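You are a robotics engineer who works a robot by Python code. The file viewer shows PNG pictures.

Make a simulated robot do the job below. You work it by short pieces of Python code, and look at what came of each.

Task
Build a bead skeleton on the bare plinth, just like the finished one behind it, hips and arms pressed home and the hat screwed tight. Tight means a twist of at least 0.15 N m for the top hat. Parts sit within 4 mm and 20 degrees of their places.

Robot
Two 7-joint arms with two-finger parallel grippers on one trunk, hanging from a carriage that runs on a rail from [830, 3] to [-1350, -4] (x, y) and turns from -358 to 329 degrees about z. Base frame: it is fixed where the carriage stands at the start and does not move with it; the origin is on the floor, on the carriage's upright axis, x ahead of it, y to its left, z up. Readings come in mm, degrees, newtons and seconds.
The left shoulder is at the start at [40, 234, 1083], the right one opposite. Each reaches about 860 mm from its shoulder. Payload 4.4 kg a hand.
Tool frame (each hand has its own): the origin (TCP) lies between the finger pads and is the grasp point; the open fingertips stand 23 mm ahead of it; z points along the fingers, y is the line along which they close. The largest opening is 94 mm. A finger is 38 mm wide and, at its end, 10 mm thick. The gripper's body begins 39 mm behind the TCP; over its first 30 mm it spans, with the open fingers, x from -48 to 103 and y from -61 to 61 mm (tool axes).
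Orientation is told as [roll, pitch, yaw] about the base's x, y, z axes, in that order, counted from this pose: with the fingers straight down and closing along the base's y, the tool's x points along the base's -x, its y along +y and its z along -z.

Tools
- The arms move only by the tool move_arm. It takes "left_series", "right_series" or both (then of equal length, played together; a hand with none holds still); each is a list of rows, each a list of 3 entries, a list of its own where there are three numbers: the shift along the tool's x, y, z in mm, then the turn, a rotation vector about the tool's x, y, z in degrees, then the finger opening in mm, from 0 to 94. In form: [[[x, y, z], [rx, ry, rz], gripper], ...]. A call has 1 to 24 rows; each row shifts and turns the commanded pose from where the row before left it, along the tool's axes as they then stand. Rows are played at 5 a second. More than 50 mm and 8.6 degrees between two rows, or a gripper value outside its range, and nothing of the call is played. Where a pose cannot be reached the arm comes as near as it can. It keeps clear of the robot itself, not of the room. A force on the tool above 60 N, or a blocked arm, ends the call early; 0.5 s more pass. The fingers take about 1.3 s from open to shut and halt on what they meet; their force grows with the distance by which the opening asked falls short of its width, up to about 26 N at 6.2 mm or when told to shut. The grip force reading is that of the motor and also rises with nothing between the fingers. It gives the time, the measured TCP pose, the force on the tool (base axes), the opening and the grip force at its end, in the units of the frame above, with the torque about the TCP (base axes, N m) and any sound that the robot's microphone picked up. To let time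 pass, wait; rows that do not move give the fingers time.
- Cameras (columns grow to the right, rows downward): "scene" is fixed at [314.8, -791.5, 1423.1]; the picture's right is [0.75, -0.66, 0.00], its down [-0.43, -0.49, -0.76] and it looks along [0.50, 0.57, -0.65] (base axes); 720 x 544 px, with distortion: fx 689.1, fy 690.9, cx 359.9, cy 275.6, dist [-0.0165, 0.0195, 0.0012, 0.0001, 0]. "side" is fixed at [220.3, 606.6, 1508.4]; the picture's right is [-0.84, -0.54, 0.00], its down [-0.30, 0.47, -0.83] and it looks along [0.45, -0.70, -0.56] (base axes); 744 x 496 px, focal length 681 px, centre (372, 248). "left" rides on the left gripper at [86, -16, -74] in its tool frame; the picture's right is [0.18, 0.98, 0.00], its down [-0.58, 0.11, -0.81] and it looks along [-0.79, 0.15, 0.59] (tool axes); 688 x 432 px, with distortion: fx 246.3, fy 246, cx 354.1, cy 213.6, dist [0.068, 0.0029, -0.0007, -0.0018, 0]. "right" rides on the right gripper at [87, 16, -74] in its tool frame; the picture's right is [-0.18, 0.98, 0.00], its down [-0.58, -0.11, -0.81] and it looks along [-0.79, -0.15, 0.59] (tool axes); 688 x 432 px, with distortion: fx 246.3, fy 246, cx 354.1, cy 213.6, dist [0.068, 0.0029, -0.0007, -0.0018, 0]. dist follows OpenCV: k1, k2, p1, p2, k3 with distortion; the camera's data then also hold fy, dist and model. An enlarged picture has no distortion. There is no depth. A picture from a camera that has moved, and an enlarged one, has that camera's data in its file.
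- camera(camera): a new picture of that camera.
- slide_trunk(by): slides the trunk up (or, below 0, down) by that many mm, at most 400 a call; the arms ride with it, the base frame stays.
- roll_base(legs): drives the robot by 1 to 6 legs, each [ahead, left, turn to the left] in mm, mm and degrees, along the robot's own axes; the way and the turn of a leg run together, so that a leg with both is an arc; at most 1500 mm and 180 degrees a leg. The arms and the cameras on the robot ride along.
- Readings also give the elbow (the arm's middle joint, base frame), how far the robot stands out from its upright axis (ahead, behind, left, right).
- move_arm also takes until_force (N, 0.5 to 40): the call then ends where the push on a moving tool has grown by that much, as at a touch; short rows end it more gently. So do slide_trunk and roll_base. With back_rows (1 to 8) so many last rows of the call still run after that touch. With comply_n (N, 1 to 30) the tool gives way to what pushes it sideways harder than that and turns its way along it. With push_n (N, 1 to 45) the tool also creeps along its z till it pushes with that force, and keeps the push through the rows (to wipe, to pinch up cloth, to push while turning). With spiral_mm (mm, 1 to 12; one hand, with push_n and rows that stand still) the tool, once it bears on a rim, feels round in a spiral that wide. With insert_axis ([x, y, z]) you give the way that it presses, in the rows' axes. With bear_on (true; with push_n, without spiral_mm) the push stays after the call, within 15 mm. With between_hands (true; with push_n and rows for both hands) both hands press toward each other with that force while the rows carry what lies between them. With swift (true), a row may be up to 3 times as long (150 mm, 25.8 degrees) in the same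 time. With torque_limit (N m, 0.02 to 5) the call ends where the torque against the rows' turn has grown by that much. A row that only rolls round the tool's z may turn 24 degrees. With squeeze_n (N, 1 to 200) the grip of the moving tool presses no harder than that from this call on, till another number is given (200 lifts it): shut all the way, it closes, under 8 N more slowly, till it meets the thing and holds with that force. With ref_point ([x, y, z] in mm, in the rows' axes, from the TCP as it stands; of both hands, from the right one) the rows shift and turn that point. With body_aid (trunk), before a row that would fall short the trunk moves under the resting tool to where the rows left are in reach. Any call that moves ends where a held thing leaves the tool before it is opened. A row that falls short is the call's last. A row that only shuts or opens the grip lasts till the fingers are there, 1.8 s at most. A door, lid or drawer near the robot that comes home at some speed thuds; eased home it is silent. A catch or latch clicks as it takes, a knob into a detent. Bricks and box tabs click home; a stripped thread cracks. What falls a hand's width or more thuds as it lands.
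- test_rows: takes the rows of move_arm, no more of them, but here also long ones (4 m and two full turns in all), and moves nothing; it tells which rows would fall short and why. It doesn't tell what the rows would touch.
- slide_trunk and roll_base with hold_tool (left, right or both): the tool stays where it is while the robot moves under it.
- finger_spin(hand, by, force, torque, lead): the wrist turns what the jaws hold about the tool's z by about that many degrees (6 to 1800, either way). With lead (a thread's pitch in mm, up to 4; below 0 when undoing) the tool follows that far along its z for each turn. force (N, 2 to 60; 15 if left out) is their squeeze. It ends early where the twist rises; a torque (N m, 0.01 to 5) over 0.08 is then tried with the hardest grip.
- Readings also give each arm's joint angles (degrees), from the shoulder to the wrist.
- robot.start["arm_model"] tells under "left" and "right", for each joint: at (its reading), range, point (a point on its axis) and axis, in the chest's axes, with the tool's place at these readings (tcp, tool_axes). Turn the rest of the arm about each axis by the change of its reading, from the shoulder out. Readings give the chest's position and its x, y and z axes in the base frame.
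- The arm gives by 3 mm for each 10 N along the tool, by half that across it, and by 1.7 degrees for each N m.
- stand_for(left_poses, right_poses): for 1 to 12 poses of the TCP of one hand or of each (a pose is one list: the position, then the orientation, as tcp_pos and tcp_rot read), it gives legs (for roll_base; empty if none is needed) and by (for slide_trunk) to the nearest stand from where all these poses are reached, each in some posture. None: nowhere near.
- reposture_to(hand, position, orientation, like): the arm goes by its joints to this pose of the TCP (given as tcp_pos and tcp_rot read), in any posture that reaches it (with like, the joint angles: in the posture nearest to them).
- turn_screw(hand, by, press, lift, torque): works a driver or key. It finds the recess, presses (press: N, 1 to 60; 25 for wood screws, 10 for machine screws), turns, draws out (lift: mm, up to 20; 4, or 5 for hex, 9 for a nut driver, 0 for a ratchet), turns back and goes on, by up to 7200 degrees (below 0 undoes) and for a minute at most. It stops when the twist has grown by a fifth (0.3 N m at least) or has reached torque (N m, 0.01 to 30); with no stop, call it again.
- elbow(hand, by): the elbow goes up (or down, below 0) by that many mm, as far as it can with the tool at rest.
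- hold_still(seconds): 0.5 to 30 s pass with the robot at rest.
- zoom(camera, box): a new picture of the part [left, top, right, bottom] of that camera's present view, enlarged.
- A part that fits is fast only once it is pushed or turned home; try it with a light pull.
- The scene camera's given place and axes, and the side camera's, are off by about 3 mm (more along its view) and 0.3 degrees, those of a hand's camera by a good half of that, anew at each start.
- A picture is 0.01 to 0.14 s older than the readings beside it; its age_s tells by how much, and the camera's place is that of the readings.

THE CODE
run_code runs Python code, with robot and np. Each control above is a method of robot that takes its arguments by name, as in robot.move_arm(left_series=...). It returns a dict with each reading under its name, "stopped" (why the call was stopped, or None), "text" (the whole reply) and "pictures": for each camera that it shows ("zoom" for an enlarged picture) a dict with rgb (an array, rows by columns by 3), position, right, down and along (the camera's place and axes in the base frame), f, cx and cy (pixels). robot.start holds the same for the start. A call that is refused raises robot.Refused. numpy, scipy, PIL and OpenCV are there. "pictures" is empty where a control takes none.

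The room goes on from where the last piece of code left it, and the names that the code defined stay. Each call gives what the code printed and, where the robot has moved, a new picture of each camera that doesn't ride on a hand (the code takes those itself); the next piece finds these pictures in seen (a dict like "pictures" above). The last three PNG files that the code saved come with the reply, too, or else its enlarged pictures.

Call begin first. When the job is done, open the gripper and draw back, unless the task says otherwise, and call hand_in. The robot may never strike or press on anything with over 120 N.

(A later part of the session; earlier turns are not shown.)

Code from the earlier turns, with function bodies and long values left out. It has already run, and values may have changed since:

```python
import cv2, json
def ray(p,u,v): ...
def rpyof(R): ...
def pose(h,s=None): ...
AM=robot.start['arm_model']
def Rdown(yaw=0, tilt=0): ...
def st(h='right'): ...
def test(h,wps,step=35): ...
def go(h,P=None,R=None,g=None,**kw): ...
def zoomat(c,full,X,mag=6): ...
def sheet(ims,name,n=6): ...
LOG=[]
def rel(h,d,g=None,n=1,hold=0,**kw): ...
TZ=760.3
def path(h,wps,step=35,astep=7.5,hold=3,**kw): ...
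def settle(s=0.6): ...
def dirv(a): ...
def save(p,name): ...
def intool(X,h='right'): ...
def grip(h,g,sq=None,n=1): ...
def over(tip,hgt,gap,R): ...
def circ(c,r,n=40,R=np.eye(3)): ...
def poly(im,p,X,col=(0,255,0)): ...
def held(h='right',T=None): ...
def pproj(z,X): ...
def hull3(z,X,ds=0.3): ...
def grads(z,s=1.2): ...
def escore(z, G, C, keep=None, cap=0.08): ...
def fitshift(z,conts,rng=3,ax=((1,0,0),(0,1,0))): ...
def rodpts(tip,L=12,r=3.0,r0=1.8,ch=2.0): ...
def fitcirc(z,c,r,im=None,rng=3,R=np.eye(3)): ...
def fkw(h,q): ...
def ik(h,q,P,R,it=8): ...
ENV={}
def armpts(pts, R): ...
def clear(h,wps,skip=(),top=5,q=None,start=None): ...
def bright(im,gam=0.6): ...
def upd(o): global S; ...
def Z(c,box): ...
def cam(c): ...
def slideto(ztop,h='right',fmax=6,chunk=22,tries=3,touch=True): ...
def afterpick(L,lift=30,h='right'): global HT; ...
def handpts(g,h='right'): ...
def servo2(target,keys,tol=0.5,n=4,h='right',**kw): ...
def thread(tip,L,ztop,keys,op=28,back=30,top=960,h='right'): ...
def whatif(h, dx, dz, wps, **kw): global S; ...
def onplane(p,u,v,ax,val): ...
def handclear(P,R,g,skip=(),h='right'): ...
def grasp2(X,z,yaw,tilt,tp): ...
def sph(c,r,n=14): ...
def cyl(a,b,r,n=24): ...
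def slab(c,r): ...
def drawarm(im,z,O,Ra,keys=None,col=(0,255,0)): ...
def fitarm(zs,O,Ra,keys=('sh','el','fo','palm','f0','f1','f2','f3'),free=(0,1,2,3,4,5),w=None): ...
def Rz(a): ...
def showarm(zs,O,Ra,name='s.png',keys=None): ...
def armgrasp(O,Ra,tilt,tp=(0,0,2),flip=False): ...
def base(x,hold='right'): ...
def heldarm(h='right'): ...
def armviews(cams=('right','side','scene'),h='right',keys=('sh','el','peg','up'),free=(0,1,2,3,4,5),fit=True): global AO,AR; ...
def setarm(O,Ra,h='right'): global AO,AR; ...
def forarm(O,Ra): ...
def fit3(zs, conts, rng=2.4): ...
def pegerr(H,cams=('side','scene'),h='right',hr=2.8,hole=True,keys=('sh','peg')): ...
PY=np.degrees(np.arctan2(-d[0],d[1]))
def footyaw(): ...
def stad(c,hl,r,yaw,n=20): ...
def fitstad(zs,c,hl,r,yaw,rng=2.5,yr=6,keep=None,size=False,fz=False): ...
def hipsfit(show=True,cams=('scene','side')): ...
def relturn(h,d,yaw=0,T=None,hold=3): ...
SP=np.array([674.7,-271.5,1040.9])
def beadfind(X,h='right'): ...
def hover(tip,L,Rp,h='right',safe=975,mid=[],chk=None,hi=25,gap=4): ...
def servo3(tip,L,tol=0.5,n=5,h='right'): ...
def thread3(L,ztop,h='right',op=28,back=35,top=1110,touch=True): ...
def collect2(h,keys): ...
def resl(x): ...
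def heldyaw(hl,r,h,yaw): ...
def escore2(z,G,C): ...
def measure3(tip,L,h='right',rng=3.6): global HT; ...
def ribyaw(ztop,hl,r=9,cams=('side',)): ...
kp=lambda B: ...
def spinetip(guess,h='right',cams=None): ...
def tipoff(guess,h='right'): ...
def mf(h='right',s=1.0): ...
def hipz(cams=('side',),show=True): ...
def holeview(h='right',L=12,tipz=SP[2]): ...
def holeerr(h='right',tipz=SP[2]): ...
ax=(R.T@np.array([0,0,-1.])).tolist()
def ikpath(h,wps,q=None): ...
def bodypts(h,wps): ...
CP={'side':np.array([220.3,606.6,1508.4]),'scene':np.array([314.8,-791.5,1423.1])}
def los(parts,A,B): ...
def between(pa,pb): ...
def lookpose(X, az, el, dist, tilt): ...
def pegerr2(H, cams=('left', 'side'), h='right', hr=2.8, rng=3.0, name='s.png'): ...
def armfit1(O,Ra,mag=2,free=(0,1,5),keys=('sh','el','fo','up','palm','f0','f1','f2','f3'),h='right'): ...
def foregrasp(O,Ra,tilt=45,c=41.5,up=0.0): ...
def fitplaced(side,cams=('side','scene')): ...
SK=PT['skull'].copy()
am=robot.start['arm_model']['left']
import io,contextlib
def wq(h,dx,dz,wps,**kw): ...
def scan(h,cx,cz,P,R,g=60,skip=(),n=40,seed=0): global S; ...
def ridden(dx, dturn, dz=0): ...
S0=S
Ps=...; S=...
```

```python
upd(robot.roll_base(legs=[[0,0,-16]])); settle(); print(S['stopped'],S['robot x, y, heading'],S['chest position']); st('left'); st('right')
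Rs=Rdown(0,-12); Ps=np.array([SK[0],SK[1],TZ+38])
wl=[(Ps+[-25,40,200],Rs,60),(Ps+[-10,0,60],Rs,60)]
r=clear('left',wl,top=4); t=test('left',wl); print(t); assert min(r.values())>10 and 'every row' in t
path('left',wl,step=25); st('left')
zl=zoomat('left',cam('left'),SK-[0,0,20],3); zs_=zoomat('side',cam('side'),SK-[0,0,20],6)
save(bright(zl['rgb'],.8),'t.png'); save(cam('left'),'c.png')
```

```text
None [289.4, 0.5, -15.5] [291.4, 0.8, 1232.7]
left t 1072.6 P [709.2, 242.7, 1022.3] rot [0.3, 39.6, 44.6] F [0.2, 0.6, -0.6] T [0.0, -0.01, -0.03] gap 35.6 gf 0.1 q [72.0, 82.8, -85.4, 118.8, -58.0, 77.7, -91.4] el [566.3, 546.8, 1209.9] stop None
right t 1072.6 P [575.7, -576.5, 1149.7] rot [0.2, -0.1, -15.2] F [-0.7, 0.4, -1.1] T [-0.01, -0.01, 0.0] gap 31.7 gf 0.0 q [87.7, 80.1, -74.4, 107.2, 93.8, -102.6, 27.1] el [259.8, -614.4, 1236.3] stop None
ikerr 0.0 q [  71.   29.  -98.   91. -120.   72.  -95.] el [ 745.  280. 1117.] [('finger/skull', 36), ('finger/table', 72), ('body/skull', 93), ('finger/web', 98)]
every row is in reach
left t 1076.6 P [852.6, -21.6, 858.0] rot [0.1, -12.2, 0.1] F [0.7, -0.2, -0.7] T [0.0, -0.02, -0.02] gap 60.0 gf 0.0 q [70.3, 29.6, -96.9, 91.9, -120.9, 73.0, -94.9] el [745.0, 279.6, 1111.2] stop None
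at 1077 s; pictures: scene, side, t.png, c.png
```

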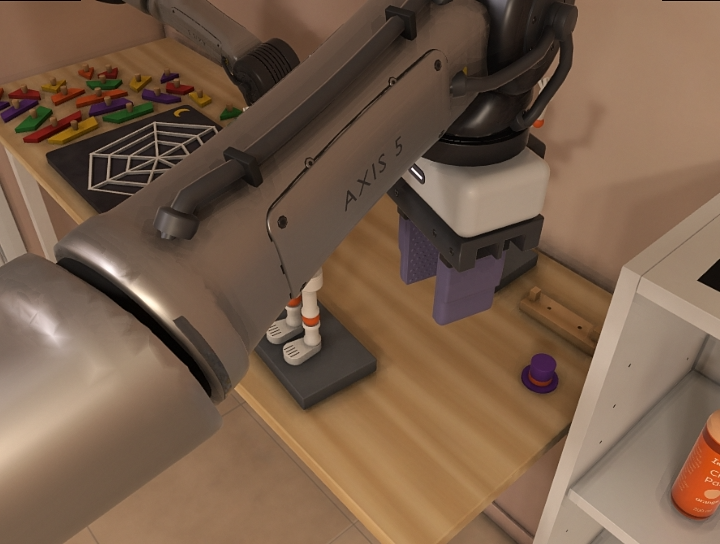

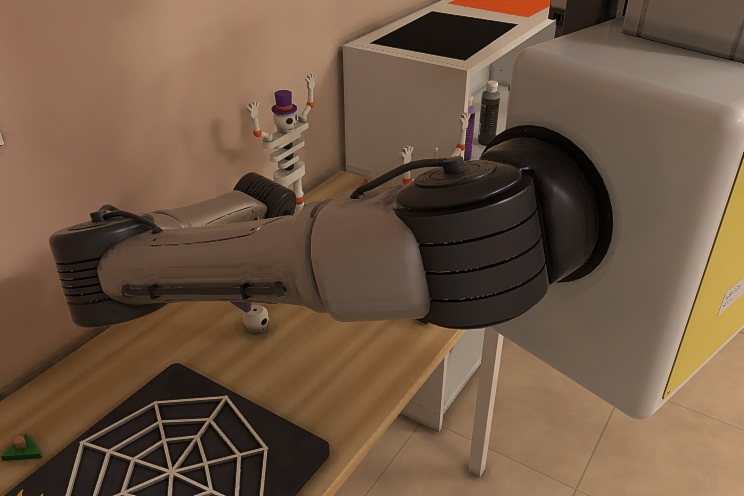

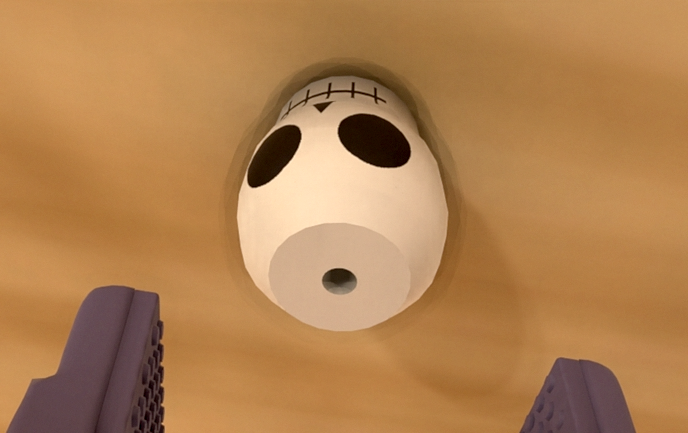

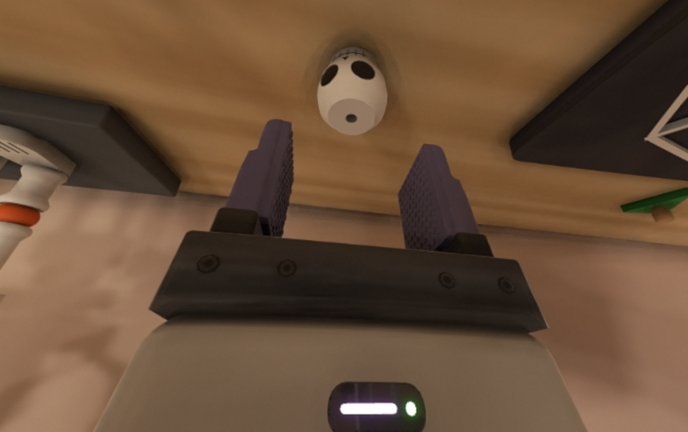

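```python
im=bright(zl['rgb'],.8)
c1,s1=fitcirc(zl,SK,3.5,im,3); print(c1-SK,s1)
best=max(((fitshift(zl,[(circ(c1,r,61)[:-1],None,1)],0.4)[1],r) for r in np.arange(12,16,.25))); print('top r',best); poly(im,zl,circ(c1,best[1]))
def sphpts(c,r,zmin,zmax): return np.vstack([circ(c+[0,0,h],np.sqrt(r*r-h*h),40) for h in np.linspace(zmin,zmax,12)])
G=grads(zl); res=[]
for r in np.arange(19,22.6,.25):
    for dzc in np.arange(12,19,.5):
        C=hull3(zl,sphpts(c1-[0,0,dzc],r,-10,dzc if dzc<r else r-.1),.5); res.append((float(escore(zl,G,C)),r,dzc))
res.sort(reverse=True); print(res[:3]); _,rs,dzc=res[0]; cs_=c1-[0,0,dzc]
poly(im,zl,hull3(zl,sphpts(cs_,rs,-10,dzc),.5),(255,0,0))
g=cv2.cvtColor(zl['rgb'],cv2.COLOR_RGB2GRAY); n,lab,stt,cen=cv2.connectedComponentsWithStats((g<0.35*np.median(g[170:210,280:400])).astype(np.uint8))
def onsph(z,u,v,c,r):
    o,d=ray(z,u,v); b=(o-c)@d; t=-b-np.sqrt(max(0,b*b-((o-c)@(o-c)-r*r))); return o+t*d
az=[]
for i in range(1,n):
    if 800<stt[i,4]<6000 and cen[i,1]<220:
        ys,xs=np.nonzero(lab==i); X=np.array([onsph(zl,u,v,cs_,rs) for u,v in zip(xs[::7],ys[::7])])-cs_; a=np.degrees(np.arctan2(X[:,1],X[:,0]))%360; print('eye',cen[i],np.percentile(a,[1,99]),X[:,2].mean()); az.append(np.percentile(a,[1,99]).mean())
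X=onsph(zl,322,107,cs_,rs)-cs_; print('nose',np.degrees(np.arctan2(X[1],X[0]))%360,X[2],'eyes mean',np.mean(az)); save(im,'t.png')
```

```text
[ 0.05 -0.05  0.  ] 0.526131838251481
top r (np.float64(0.28204952591012744), np.float64(14.0))
[(0.367298967588025, np.float64(21.5), np.float64(16.0)), (0.366406494489405, np.float64(21.75), np.float64(16.5)), (0.3513889719298001, np.float64(21.5), np.float64(16.5))]
eye [376.13  90.12] [138.65 211.24] -12.407712498264134
eye [374.04 140.25] [155.52 191.02] 2.098533133186016
eye [273.47 154.84] [211.87 246.23] 2.181736500110645
nose 201.3480428646599 -6.606208857268825 eyes mean 192.41914781176615
at 1077 s; pictures: t.png
```

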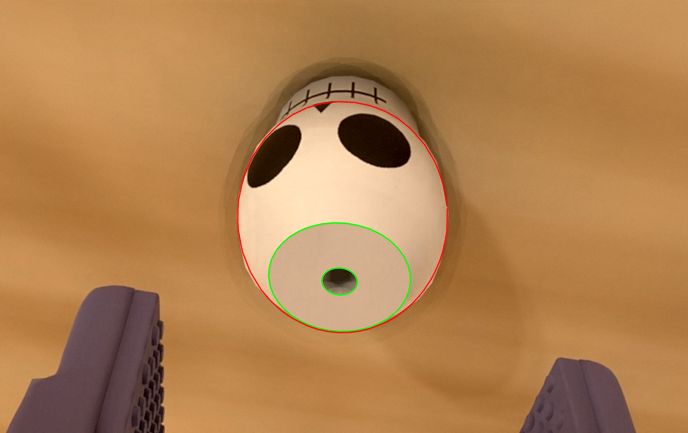

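```python
FA=201.2; Rs=Rdown(FA-180,-20); Ps=cs_-Rs@np.array([0,0,12.])
w=[(Ps+[0,0,45],Rs,58)]; r=clear('left',w+[(Ps,Rs,58)],top=4,skip=('skull',)); assert min(r.values())>3
path('left',w,step=10)
def skullfit(c,h='left',im=True):
    z=zoomat(h,cam(h),c-[0,0,12],2); I=bright(z['rgb'],.8)
    d,s=fitshift(z,[(circ(c,3.5,41)[:-1],None,1),(circ(c,14,81)[:-1],None,1)],3); poly(I,z,circ(c+d,3.5)); poly(I,z,circ(c+d,14)); save(I,'t.png'); print('skull',d,s); return c+d
c2=skullfit(c1); Ps=c2-[0,0,16]-Rs@np.array([0,0,12.])
go('left',Ps+[0,0,6],Rs,step=6); c2=skullfit(c2); Ps=c2-[0,0,16]-Rs@np.array([0,0,12.])
o=go('left',Ps,Rs,step=2,until_force=3); mf('left',0.5); c2=skullfit(c2); print('eq in tool',intool(c2-[0,0,16],'left'))
grip('left',0,20,3); mf('left',0.5); c3=skullfit(c2); HT=intool(c3,'left'); RG=pose('left')[1]; print(HT)
assert 38<S['left_finger_gap']<44
rel('left',[0,0,40],n=4,hold=2); mf('left',0.5); c4=skullfit(held('left')); ENV.pop('skull',None)
```

```text
ikerr 0.3 q [  64.   24.  -98.   83. -133.   75.  -72.] el [ 731.  247. 1073.] [('finger/table', 7), ('body/skull', 29), ('cam/table', 53), ('body/table', 63)]
pos err [-1.9   1.1  -0.31]
skull [1.55 1.15 0.  ] 0.8571304538992697
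skull [ 0.55 -0.5   0.  ] 0.6212899782006205
pos err [ 1.7  -1.35  0.09]
left P [860.1, -22.3, 795.6] meanF [-0.07, 0.0, 0.0] T [-0.02, 0.0, 0.01] gap 57.9 gf 0.1
skull [-0.9  0.5  0. ] 0.5675489121089439
eq in tool [-0.59 -0.92 12.22]
left P [860.1, -22.3, 795.6] meanF [-0.34, 0.02, 0.65] T [0.01, 0.0, 0.01] gap 41.0 gf 17.9
skull [-0.6   1.25  0.  ] 0.5398407071691549
[-5.93  0.46 -2.87]
left P [860.0, -23.3, 834.9] meanF [-0.05, 0.14, -0.17] T [0.0, 0.03, -0.01] gap 41.0 gf 17.7
skull [0. 0. 0.] 0.6097780007960623
at 1086 s; pictures: scene, side, t.png
```

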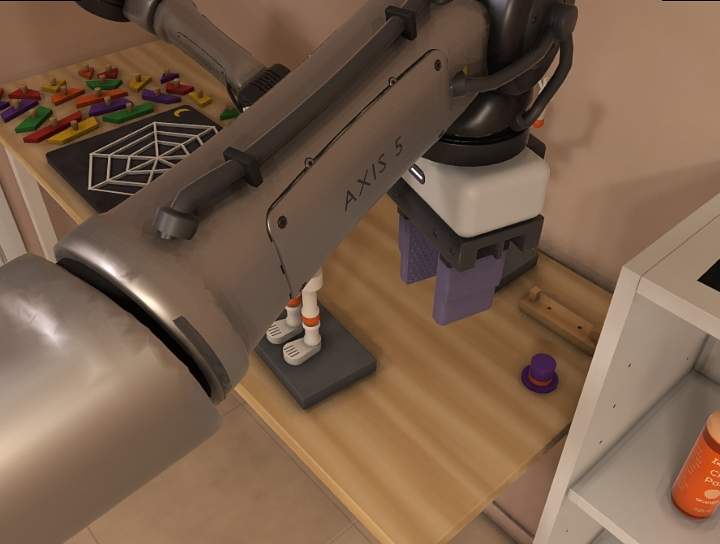

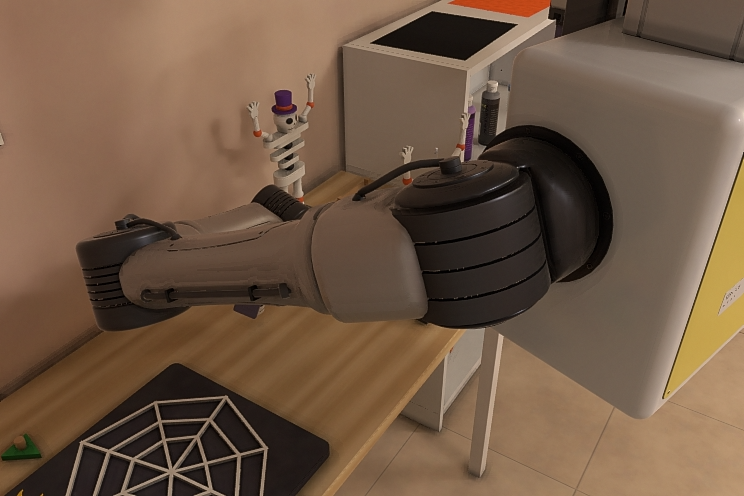

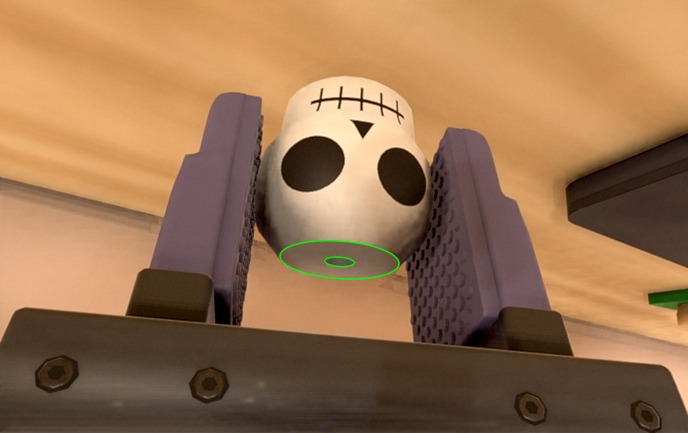

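```python
Rf=Rz(174.6-FA)@RG; print(rpyof(Rf))
P,R=pose('left')
wl=[(P+[-25,0,150],R,None),([750,-80,1170],Rf,None),(over(SP,40,60,Rf),Rf,None),(over(SP,40,14,Rf),Rf,None)]
wend=wl+[(np.array([SP[0],SP[1],1032.])-Rf@HT,Rf,None)]
r=clear('left',wend,top=6,skip=('spine2',)); print(test('left',wend))
def lookR(X,az,el,dist,tilt):
    R=Rdown(az+180,-tilt); C=np.array(X)+dist*(np.cos(np.radians(el))*dirv(az)+[0,0,np.sin(np.radians(el))]); return C-R@np.array([87,16,-74.]),R
for az,el,dist,tilt in((-120,8,260,50),(-125,8,250,50),(-115,8,280,55)):
    Pr,Rr=lookR(SP,az,el,dist,tilt); wr=[(Pr,Rr,None)]; print(az,Pr); clear('right',wr,top=3); print(test('right',wr)); pr=bodypts('right',wr)
    print(between(pr,bodypts('left',wl)),between(pr,bodypts('left',wend)),between(pr,bodypts('left',wl[:3])))
```

```text
[ -0.1 -19.9  -5.5]
ikerr 0.3 q [  85.   -7.  -93.   92. -114.   94.  -71.] el [ 725.   42. 1198.] [('body/armR', 8), ('finger/stack6', 8), ('body/armL', 8), ('finger/stack5', 20), ('finger/armR', 21), ('finger/armL', 22)]
every row is in reach
-120 [ 616.13 -404.95 1096.66]
ikerr 0.0 q [ 73.  82. -77. 121. 123. -51. -51.] el [ 242. -612. 1215.] [('finger/armR', 27), ('body/armR', 89), ('finger/stack6', 111)]
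every row is in reach
(65, 'finger', 'body') (64, 'finger', 'body') (88, 'finger', 'finger')
-125 [ 610.4  -391.23 1095.27]
ikerr 0.0 q [ 73.  84. -78. 126. 117. -45. -42.] el [ 234. -611. 1217.] [('finger/armR', 22), ('body/armR', 84), ('finger/stack6', 104)]
every row is in reach
(55, 'finger', 'body') (51, 'finger', 'body') (79, 'finger', 'finger')
-115 [ 618.73 -429.39 1109.19]
ikerr 0.0 q [ 73.  83. -76. 115. 135. -56. -65.] el [ 241. -611. 1215.] [('finger/armR', 52), ('body/armR', 114), ('finger/stack6', 133)]
every row is in reach
(87, 'finger', 'body') (89, 'finger', 'hand') (100, 'finger', 'body')
at 1086 s; pictures: scene, side
```

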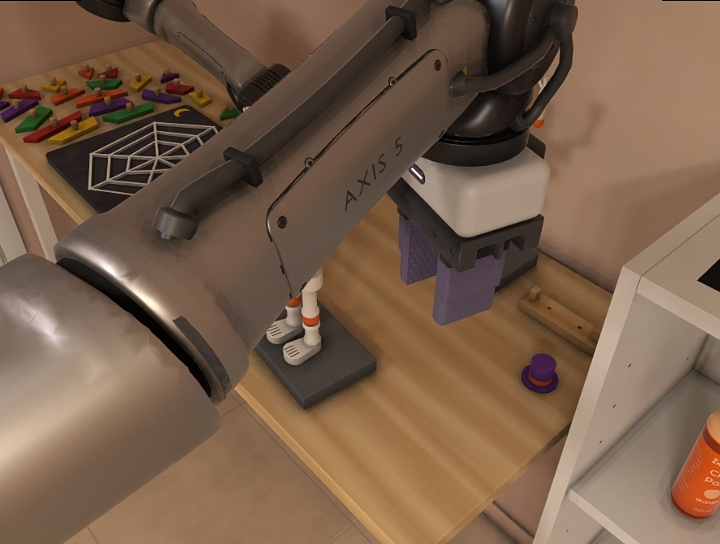

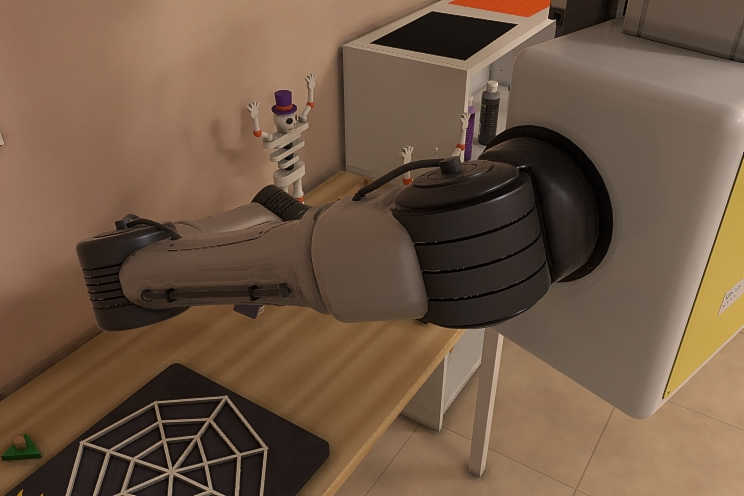

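```python
Pr,Rr=lookR(SP,-118,6,280,55); r=clear('right',[(Pr,Rr,None)],top=3); assert min(r.values())>25
path('right',[(Pr,Rr,None)],step=20); st('right')
path('left',wl[:3],step=22); st('left'); r=clear('left',wend[-2:],top=5,skip=('spine2',))
go('left',*wl[3],step=6); st('left')
zl=zoomat('left',cam('left'),SP+[0,0,12],2); zr=zoomat('right',cam('right'),SP+[0,0,20],4)
ims=[]
for z in(zl,zr):
    im=bright(z['rgb'],.8); c=held('left'); poly(im,z,circ(c,14)); poly(im,z,circ(c-[0,0,40],14)); poly(im,z,hull3(z,sphpts(c-[0,0,16],21.5,-10,16),.5),(255,0,0)); poly(im,z,hull3(z,rodpts(SP,30)),(0,255,255)); ims.append(im)
sheet(ims,'t.png')
```

```text
ikerr 0.0 q [ 73.  85. -79. 117. 134. -52. -64.] el [ 228. -610. 1218.] [('finger/armR', 49), ('body/armR', 110), ('finger/stack6', 128)]
right t 1088.9 P [610.8, -427.8, 1098.2] rot [0.0, -55.3, 62.0] F [-0.1, 0.7, 0.8] T [0.0, 0.01, 0.02] gap 31.7 gf 0.0 q [69.9, 84.5, -75.4, 117.2, 133.6, -51.7, -64.0] el [229.0, -607.7, 1214.0] stop None
left t 1095.5 P [671.0, -271.1, 1137.6] rot [0.0, -20.2, -5.3] F [0.0, 0.8, -0.9] T [0.04, 0.0, 0.01] gap 41.0 gf 17.4 q [96.6, -7.0, -87.2, 91.6, -102.5, 98.2, -72.4] el [722.5, 44.1, 1276.2] stop None
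ikerr 0.3 q [  88.   -7.  -96.   92. -111.   91.  -70.] el [ 724.   40. 1213.] [('body/armR', 8), ('finger/stack6', 8), ('body/armL', 8), ('finger/stack5', 20), ('finger/armR', 21)]
left t 1097.8 P [670.6, -272.6, 1090.8] rot [0.0, -19.5, -5.7] F [0.3, 0.2, 0.0] T [-0.02, 0.0, -0.01] gap 41.0 gf 17.8 q [92.9, -7.2, -91.0, 92.0, -105.6, 94.9, -71.4] el [725.9, 40.6, 1248.6] stop None
at 1098 s; pictures: scene, side, t.png
```

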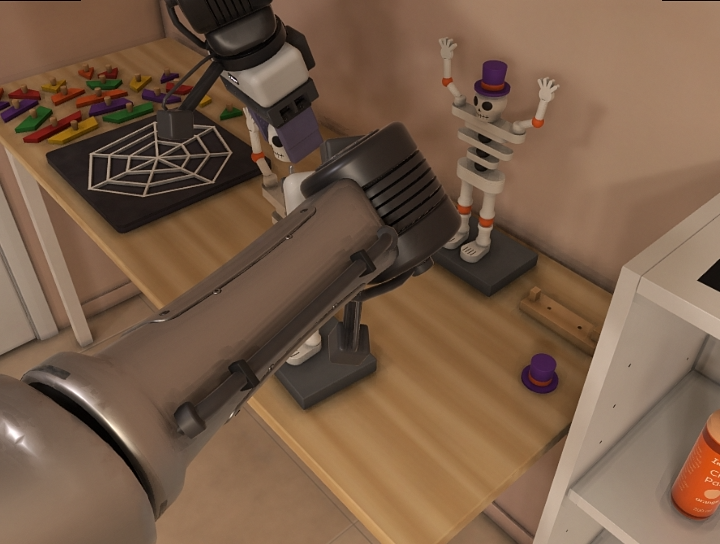

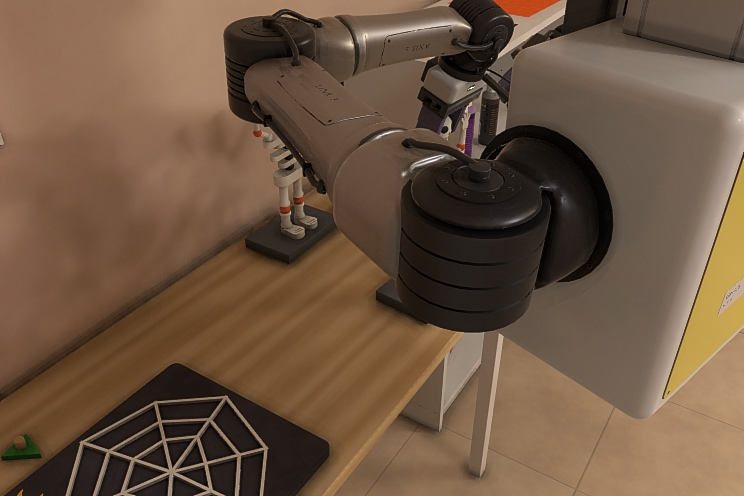

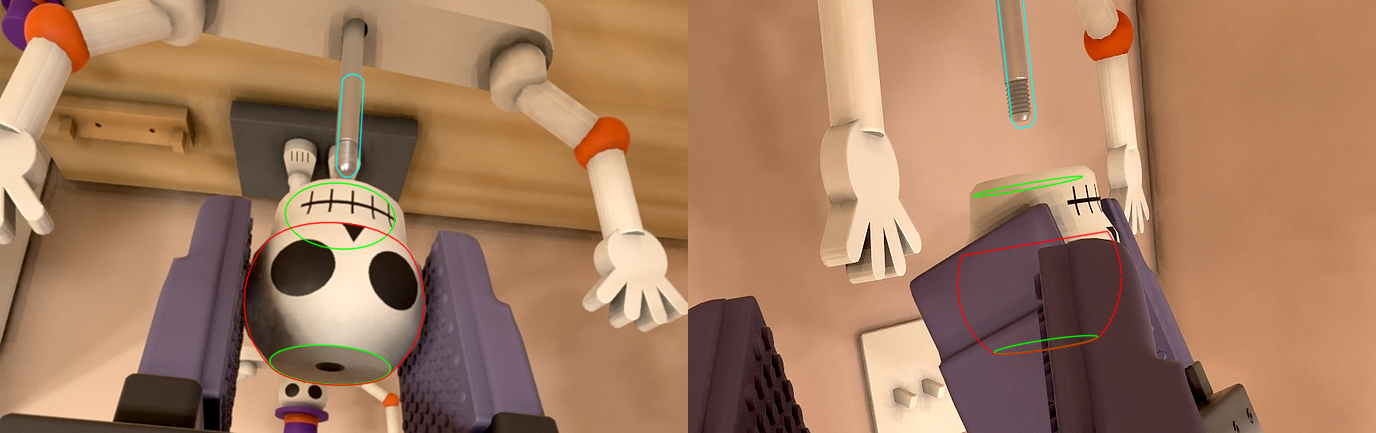

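```python
def jawpts(b,rj,ch=1.5): return np.vstack([circ(b,rj-ch,60),circ(b+[0,0,ch],rj,60),circ(b+[0,0,7],rj,60)])
z=zoomat('left',cam('left'),held('left')-[0,0,36],4); G=grads(z); b=held('left')-[0,0,40]; res=[]
for rj in np.arange(14,17.1,.2):
  for ch in(.5,1,1.5,2,2.5):
    C=hull3(z,jawpts(b,rj,ch),.4); k=C[:,2]<b[2]+6.9; res.append((float(escore(z,G,C,k)),rj,ch))
res.sort(reverse=True); print(res[:4]); _,RJ,CH=res[0]
def skullerr(cams=('left','right'),h='left'):
    b=held(h)-[0,0,40]; A=[];B=[];ims=[]
    for c in cams:
        z=zoomat(c,cam(c),(b+SP)/2,4 if c==h else 6); v=SP-z['position']; v/=np.linalg.norm(v); e1=np.cross(v,[0,0,1.]); e1/=np.linalg.norm(e1); e2=np.cross(e1,v)
        C=hull3(z,jawpts(b,RJ,CH),.4); k=C[:,2]<b[2]+6.9
        dj,s1=fitshift(z,[(C,k,1)],1 if c==h else 4,ax=(e1,e2))
        Cr=hull3(z,rodpts(SP,30),.3); pj=pproj(z,C+dj).astype(np.float32); vis=np.array([cv2.pointPolygonTest(pj,(float(a),float(b_)),True)<-2 for a,b_ in pproj(z,Cr)])
        k1=vis&(Cr[:,2]>SP[2]-2.2); k2=vis&(Cr[:,2]<=SP[2]-2.2)&(Cr[:,2]>SP[2]-29.5)
        dr,s2=fitshift(z,[(Cr,k2,1)]+([(Cr,k1,.7)] if k1.sum()>10 else []),4,ax=(e1,e2))
        d=(SP+dr)-(b+dj); A.append(e1); B.append(d@e1)
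        if k1.sum()>10: A.append(e2*.4); B.append(d@e2*.4)
        im=bright(z['rgb'],.8); poly(im,z,C+dj); poly(im,z,Cr+dr,(0,255,255)); ims.append(im); print(c,'jaw',np.round([dj@e1,dj@e2],2),'rod',np.round([dr@e1,dr@e2],2),'%.2f %.2f'%(s1,s2))
    A.append([0,0,.05]); B.append(.05*(SP[2]-b[2]))
    e,res,_,_=np.linalg.lstsq(np.array(A),np.array(B),rcond=None); sheet(ims,'t.png'); print('ERR tip-bottom',e,np.sqrt(res)); return e
e=skullerr()
```

```text
[(0.43111286769558416, np.float64(16.39999999999999), 1), (0.4272656904046764, np.float64(16.199999999999992), 1), (0.41170134332184344, np.float64(16.59999999999999), 1.5), (0.40788750750760655, np.float64(16.79999999999999), 1.5)]
left jaw [-0.15  0.1 ] rod [0.55 0.85] 0.47 0.64
right jaw [-0.2 -2.2] rod [ 0.8 -3.3] 0.19 0.42
ERR tip-bottom [  0.33   0.48 -14.65] [0.34]
at 1098 s; pictures: t.png
```

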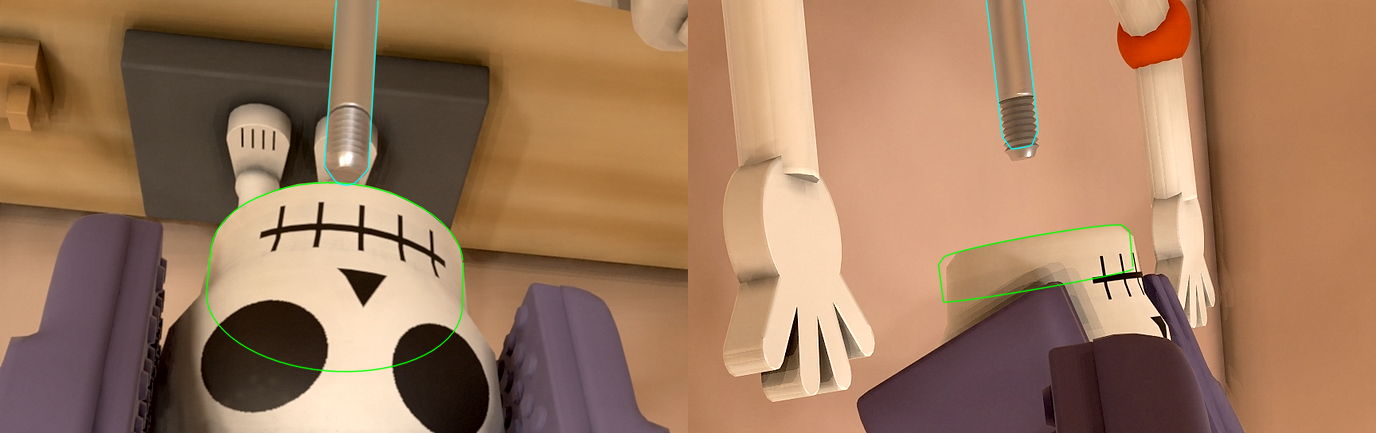

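```python
rel('left',[1.2,0.4,-9],n=4,hold=3); st('left')
from scipy.ndimage import map_coordinates,gaussian_filter1d
def profile(z,c,e1,hs,half):
    s=np.arange(-half,half+1e-6,.05); out=0
    for h_ in hs:
        uv=pproj(z,c+[0,0,h_]+s[:,None]*e1); out=out+np.stack([map_coordinates(z['rgb'][...,k].astype(float),[uv[:,1],uv[:,0]],order=1) for k in range(3)],1)
    out=np.log(out+1); out=np.c_[out.mean(1)*.5,(out[:,0]-out[:,1])*2,(out[:,1]-out[:,2])*2]
    return s,np.linalg.norm(gaussian_filter1d(out,3,axis=0,order=1),axis=1)
def centre(s,g,r,rng=3.5):
    a=np.arange(-rng,rng,.05); best=max((min(np.interp(x-rr,s,g),np.interp(x+rr,s,g))+.3*(np.interp(x-rr,s,g)+np.interp(x+rr,s,g)),x,rr) for x in a for rr in np.arange(r-.5,r+.51,.1)); return best[1],best[2]
def skullerr2(h='left',cams=('left','right'),rj=None,L=40,hs=np.arange(2,5.1,.5)):
    rj=rj or RJ; b=held(h)-[0,0,L]; A=[];B=[];ims=[]
    for c in cams:
        z=zoomat(c,cam(c),(b+SP)/2-[0,0,4],3 if c==h else 6); v=SP-z['position']; v/=np.linalg.norm(v); e1=np.cross(v,[0,0,1.]); e1/=np.linalg.norm(e1)
        xr,rr=centre(*profile(z,SP,e1,np.arange(-28,-14,1.),8),3.0)
        xj,r2=(0.,rj) if c==h else centre(*profile(z,b,e1,hs,rj+5),rj)
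        A.append(e1[:2]); B.append((SP-b)@e1+xr-xj); im=bright(z['rgb'],.8)
        for s_ in(-1,1): poly(im,z,np.array([SP+(xr+s_*rr)*e1-[0,0,28],SP+(xr+s_*rr)*e1-[0,0,5]]),(0,255,255)); poly(im,z,np.array([b+(xj+s_*r2)*e1+[0,0,1],b+(xj+s_*r2)*e1+[0,0,7]]))
        ims.append(im); print(c,'rod %.2f r %.1f jaw %.2f r %.1f'%(xr,rr,xj,r2))
    e=np.linalg.solve(np.array(A),np.array(B)); sheet(ims,'t.png'); print('ERR',e,'gap',b[2]-SP[2]); return e
e=skullerr2()
```

```text
left t 1099.3 P [670.3, -271.2, 1080.8] rot [0.0, -19.5, -5.7] F [0.0, -0.7, 0.2] T [0.01, 0.0, 0.01] gap 41.0 gf 17.8 q [92.2, -7.1, -91.8, 92.1, -106.3, 94.3, -71.2] el [724.9, 40.6, 1245.4] stop None
left rod -0.30 r 3.1 jaw 0.00 r 16.4
right rod 0.85 r 2.9 jaw 0.05 r 16.4
ERR [0.83 0.05] gap 4.080589470164114
at 1099 s; pictures: scene, side, t.png
```

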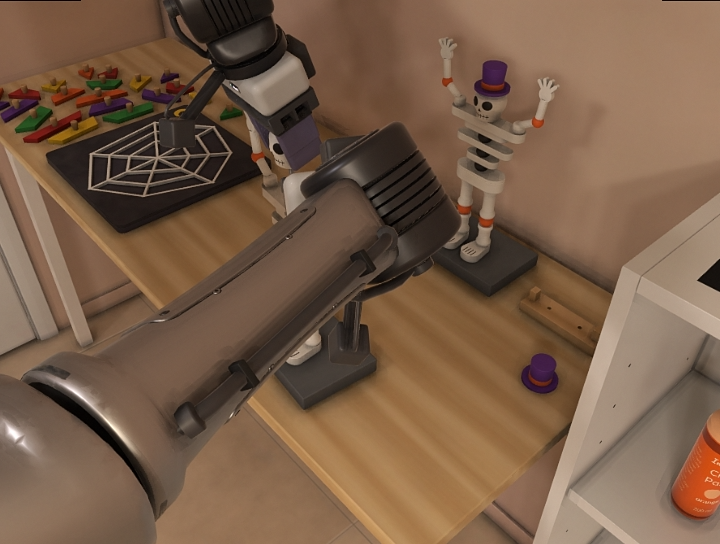

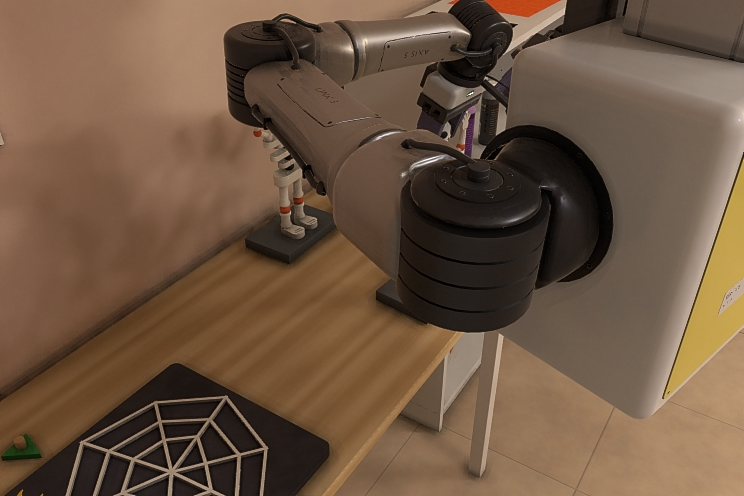

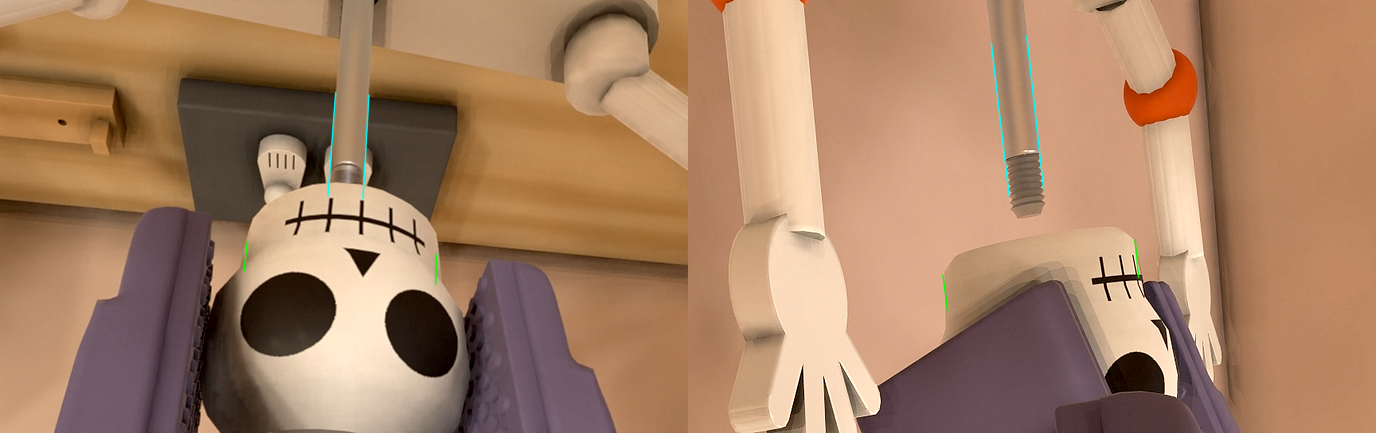

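```python
rel('left',[0.6,0,0],hold=3); e=skullerr2()
if np.linalg.norm(e)<0.9:
    o=rel('left',[0.5*e[0],0.5*e[1],-3],n=3,until_force=4)
    if not o['stopped']: o=rel('left',[0,0,-18],n=14,until_force=4)
    mf('left',0.5); print(held('left'),'depth',SP[2]-held('left')[2]+40)
```

```text
left rod -0.25 r 3.1 jaw 0.00 r 16.4
right rod 0.80 r 2.9 jaw -0.00 r 16.4
ERR [ 0.61 -0.02] gap 4.288666672937325
STOPPED stopped in row 10 (left hand): t
left P [673.3, -272.1, 1067.3] meanF [0.12, -0.14, 0.13] T [0.02, 0.0, -0.01] gap 41.0 gf 17.4
[ 677.95 -272.11 1071.98] depth 9.418658645003461
at 1104 s; pictures: scene, side, t.png
```

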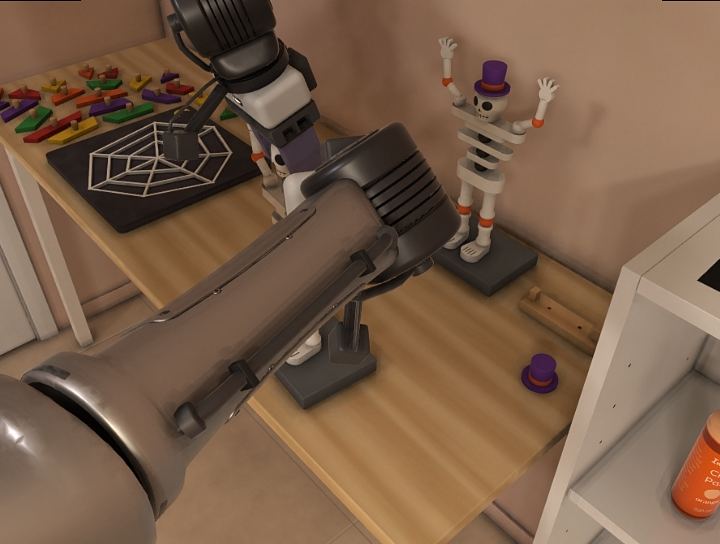

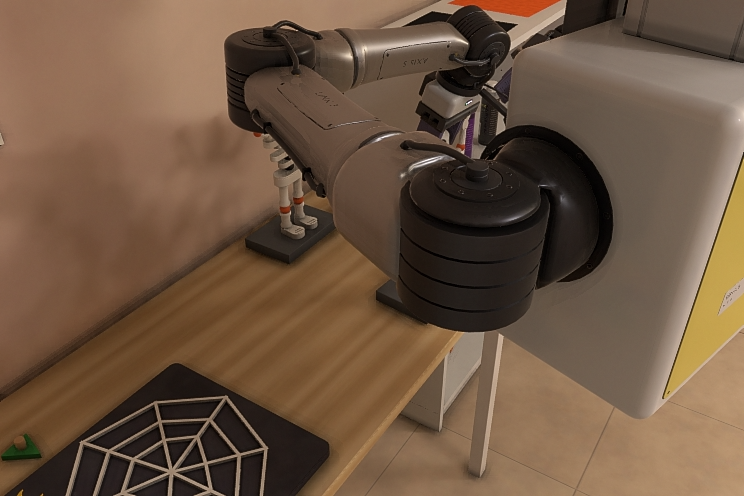

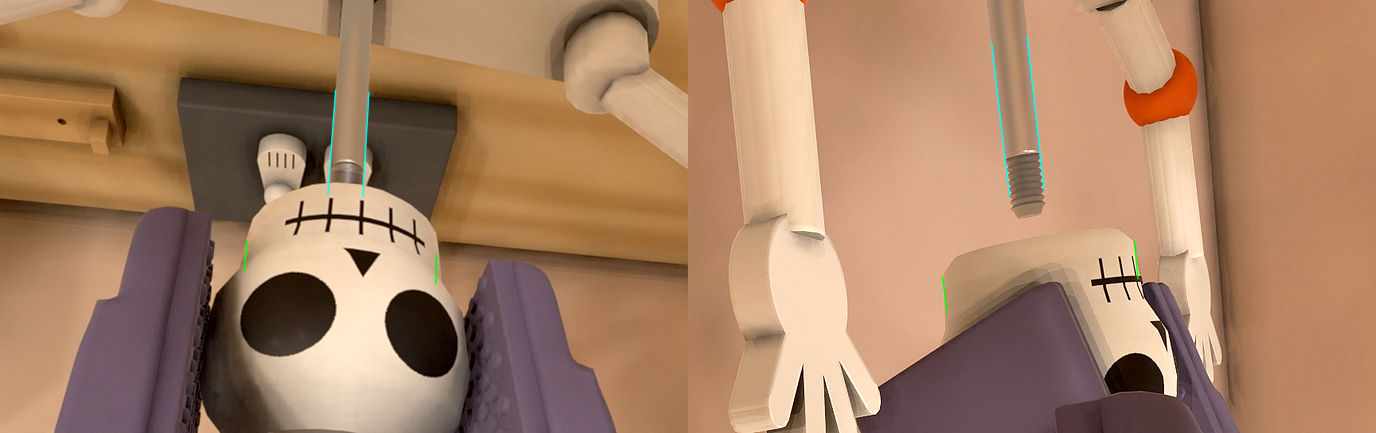

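```python
e=skullerr2()
if np.linalg.norm(e)>0.5: rel('left',[0.7*e[0],0.7*e[1],0.5],hold=3); e=skullerr2()
assert np.linalg.norm(e)<1.3
P,R=pose('left'); ax=(R.T@np.array([0,0,-1.])).tolist()
o=upd(robot.move_arm(left_series=[[[0,0,0],[0,0,0],0.0]]*3,push_n=4,spiral_mm=1,insert_axis=ax)); print(o['stopped']); mf('left',0.5); print(held('left'))
zl=zoomat('left',cam('left'),np.array([SP[0],SP[1],1010.]),2); zr=zoomat('right',cam('right'),np.array([SP[0],SP[1],1010.]),3); sheet([bright(zl['rgb'],.8),bright(zr['rgb'],.8)],'s.png')
```

```text
left rod 1.35 r 3.4 jaw 0.00 r 16.4
right rod 0.15 r 2.9 jaw 2.95 r 16.3
ERR [-7.24 -0.94] gap -9.418658645003461
left rod 1.20 r 3.0 jaw 0.00 r 16.4
right rod -0.95 r 2.9 jaw 2.30 r 16.6
ERR [-5.58 -0.06] gap -7.302519455937954
Traceback (most recent call last):
  File "code201", line 3, in <module>
    assert np.linalg.norm(e)<1.3
           ^^^^^^^^^^^^^^^^^^^^^
AssertionError
at 1105 s; pictures: scene, side, t.png
```

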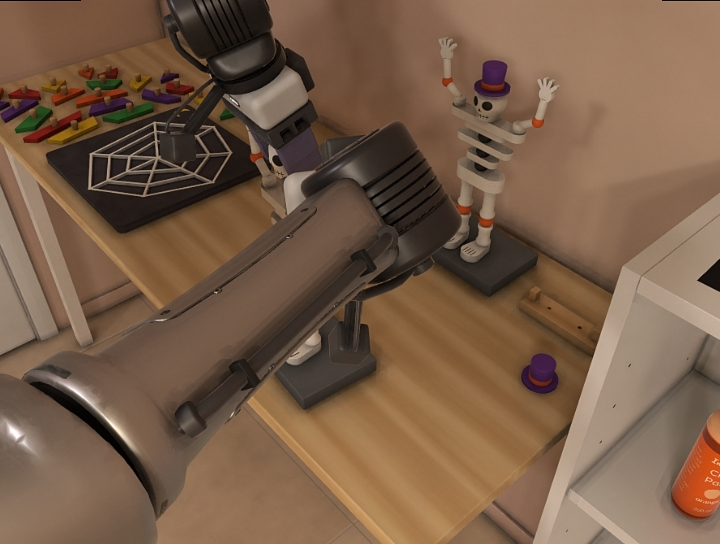

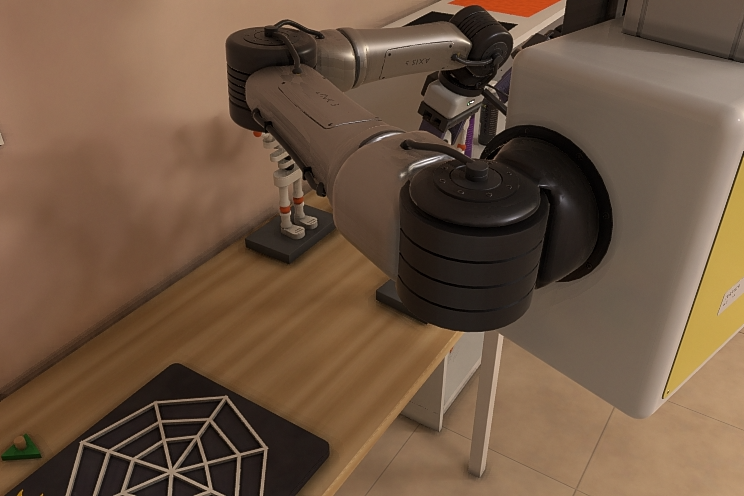

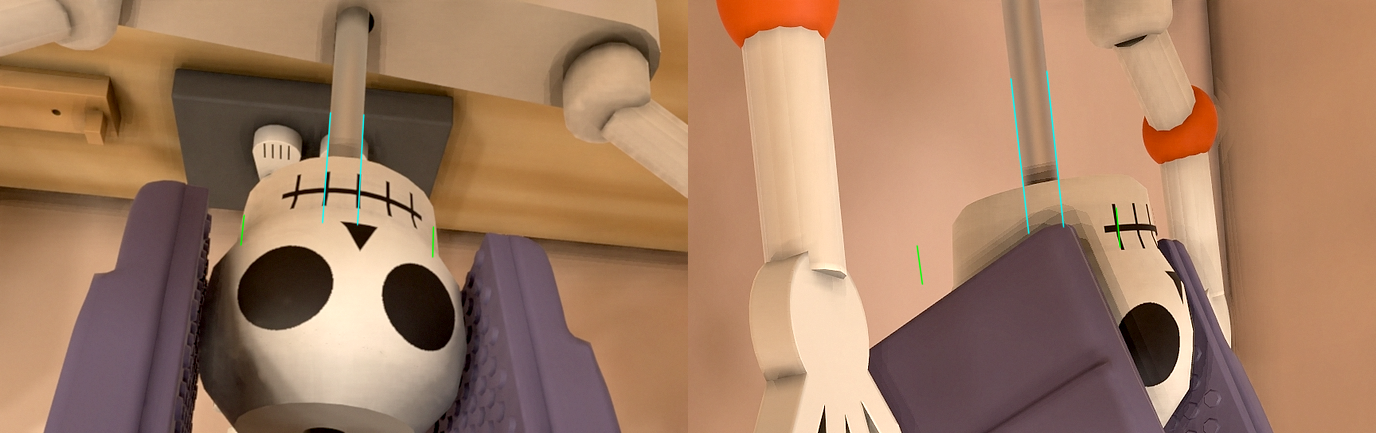

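```python
F=mf('left',0.5)
rel('left',[3.2,0.5,0],n=3,hold=2); F=mf('left',0.5)
for i in range(3):
    if np.linalg.norm(F[:2])<0.8: break
    v=np.clip(F[:2]*0.25,-1,1); rel('left',[v[0],v[1],0],hold=2); F=mf('left',0.5)
print(held('left')); print([l for t in LOG[-12:] for l in t.split('\n') if 'heard' in l])
zl=zoomat('left',cam('left'),np.array([SP[0],SP[1],1030.]),2); zr=zoomat('right',cam('right'),np.array([SP[0],SP[1],1020.]),4); ims=[]
for z in(zl,zr):
    im=bright(z['rgb'],.8); poly(im,z,hull3(z,rodpts(SP,49)),(0,255,255)); poly(im,z,hull3(z,jawpts(held('left')-[0,0,40],RJ,CH))); ims.append(im)
sheet(ims,'t.png')
```

```text
left P [671.1, -272.8, 1069.4] meanF [2.0, 0.75, -0.14] T [0.03, -0.09, 0.02] gap 41.0 gf 17.8
left P [671.5, -272.6, 1067.9] meanF [0.14, 0.31, -0.36] T [0.01, 0.0, 0.03] gap 41.0 gf 17.7
[ 676.15 -272.6  1072.58]
[]
at 1107 s; pictures: scene, side, t.png
```

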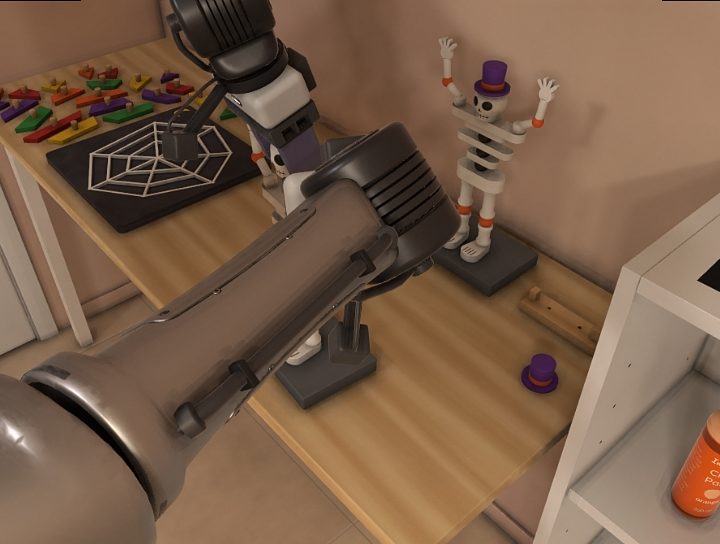

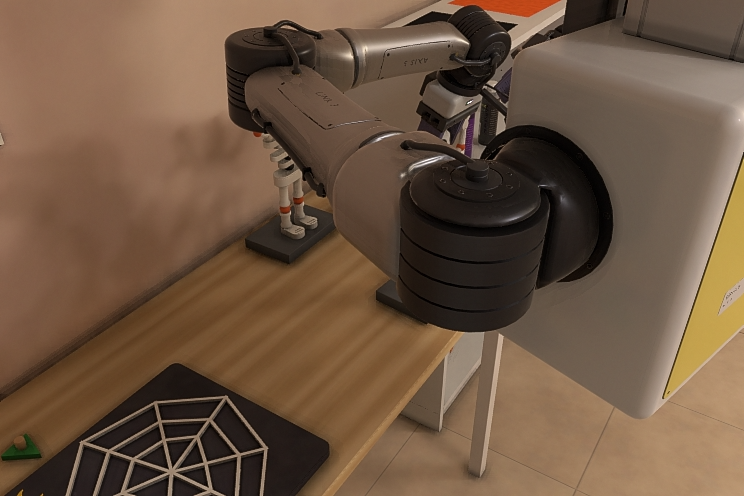

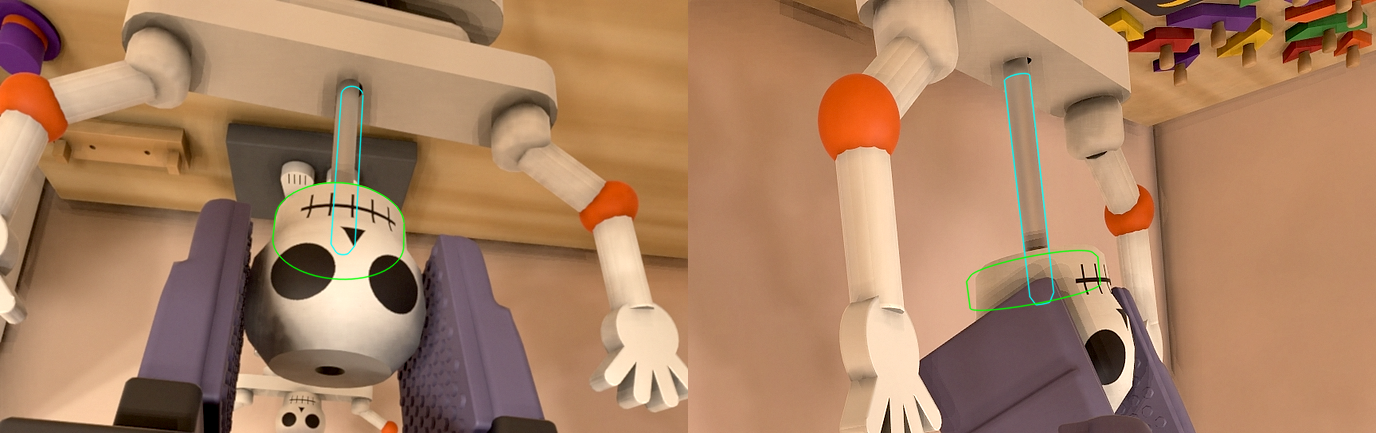

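```python
P,R=pose('left'); ax=(R.T@np.array([0,0,-1.])).tolist()
o=upd(robot.move_arm(left_series=[[[0,0,0],[0,0,0],0.0]]*3,push_n=4,spiral_mm=1,insert_axis=ax)); print(o['stopped']); mf('left',0.5); print(held('left'))
def two(X,ml=2,mr=3,name='s.png'):
    zl=zoomat('left',cam('left'),np.array(X,float),ml); zr=zoomat('right',cam('right'),np.array(X,float),mr); sheet([bright(z['rgb'],.8)[::-1,::-1] for z in (zl,zr) if z is not None],name); return zl,zr
zl,zr=two([SP[0],SP[1],1015.])
```

```text
>> the left tool went since the first touch: [0.1, 0.2, -0.9]
  >> heard: pop
None
left P [671.9, -272.6, 1025.8] meanF [0.34, -0.71, 2.24] T [-0.05, -0.02, 0.01] gap 41.0 gf 17.4
[ 676.55 -272.53 1030.48]
at 1130 s; pictures: scene, side, s.png
```

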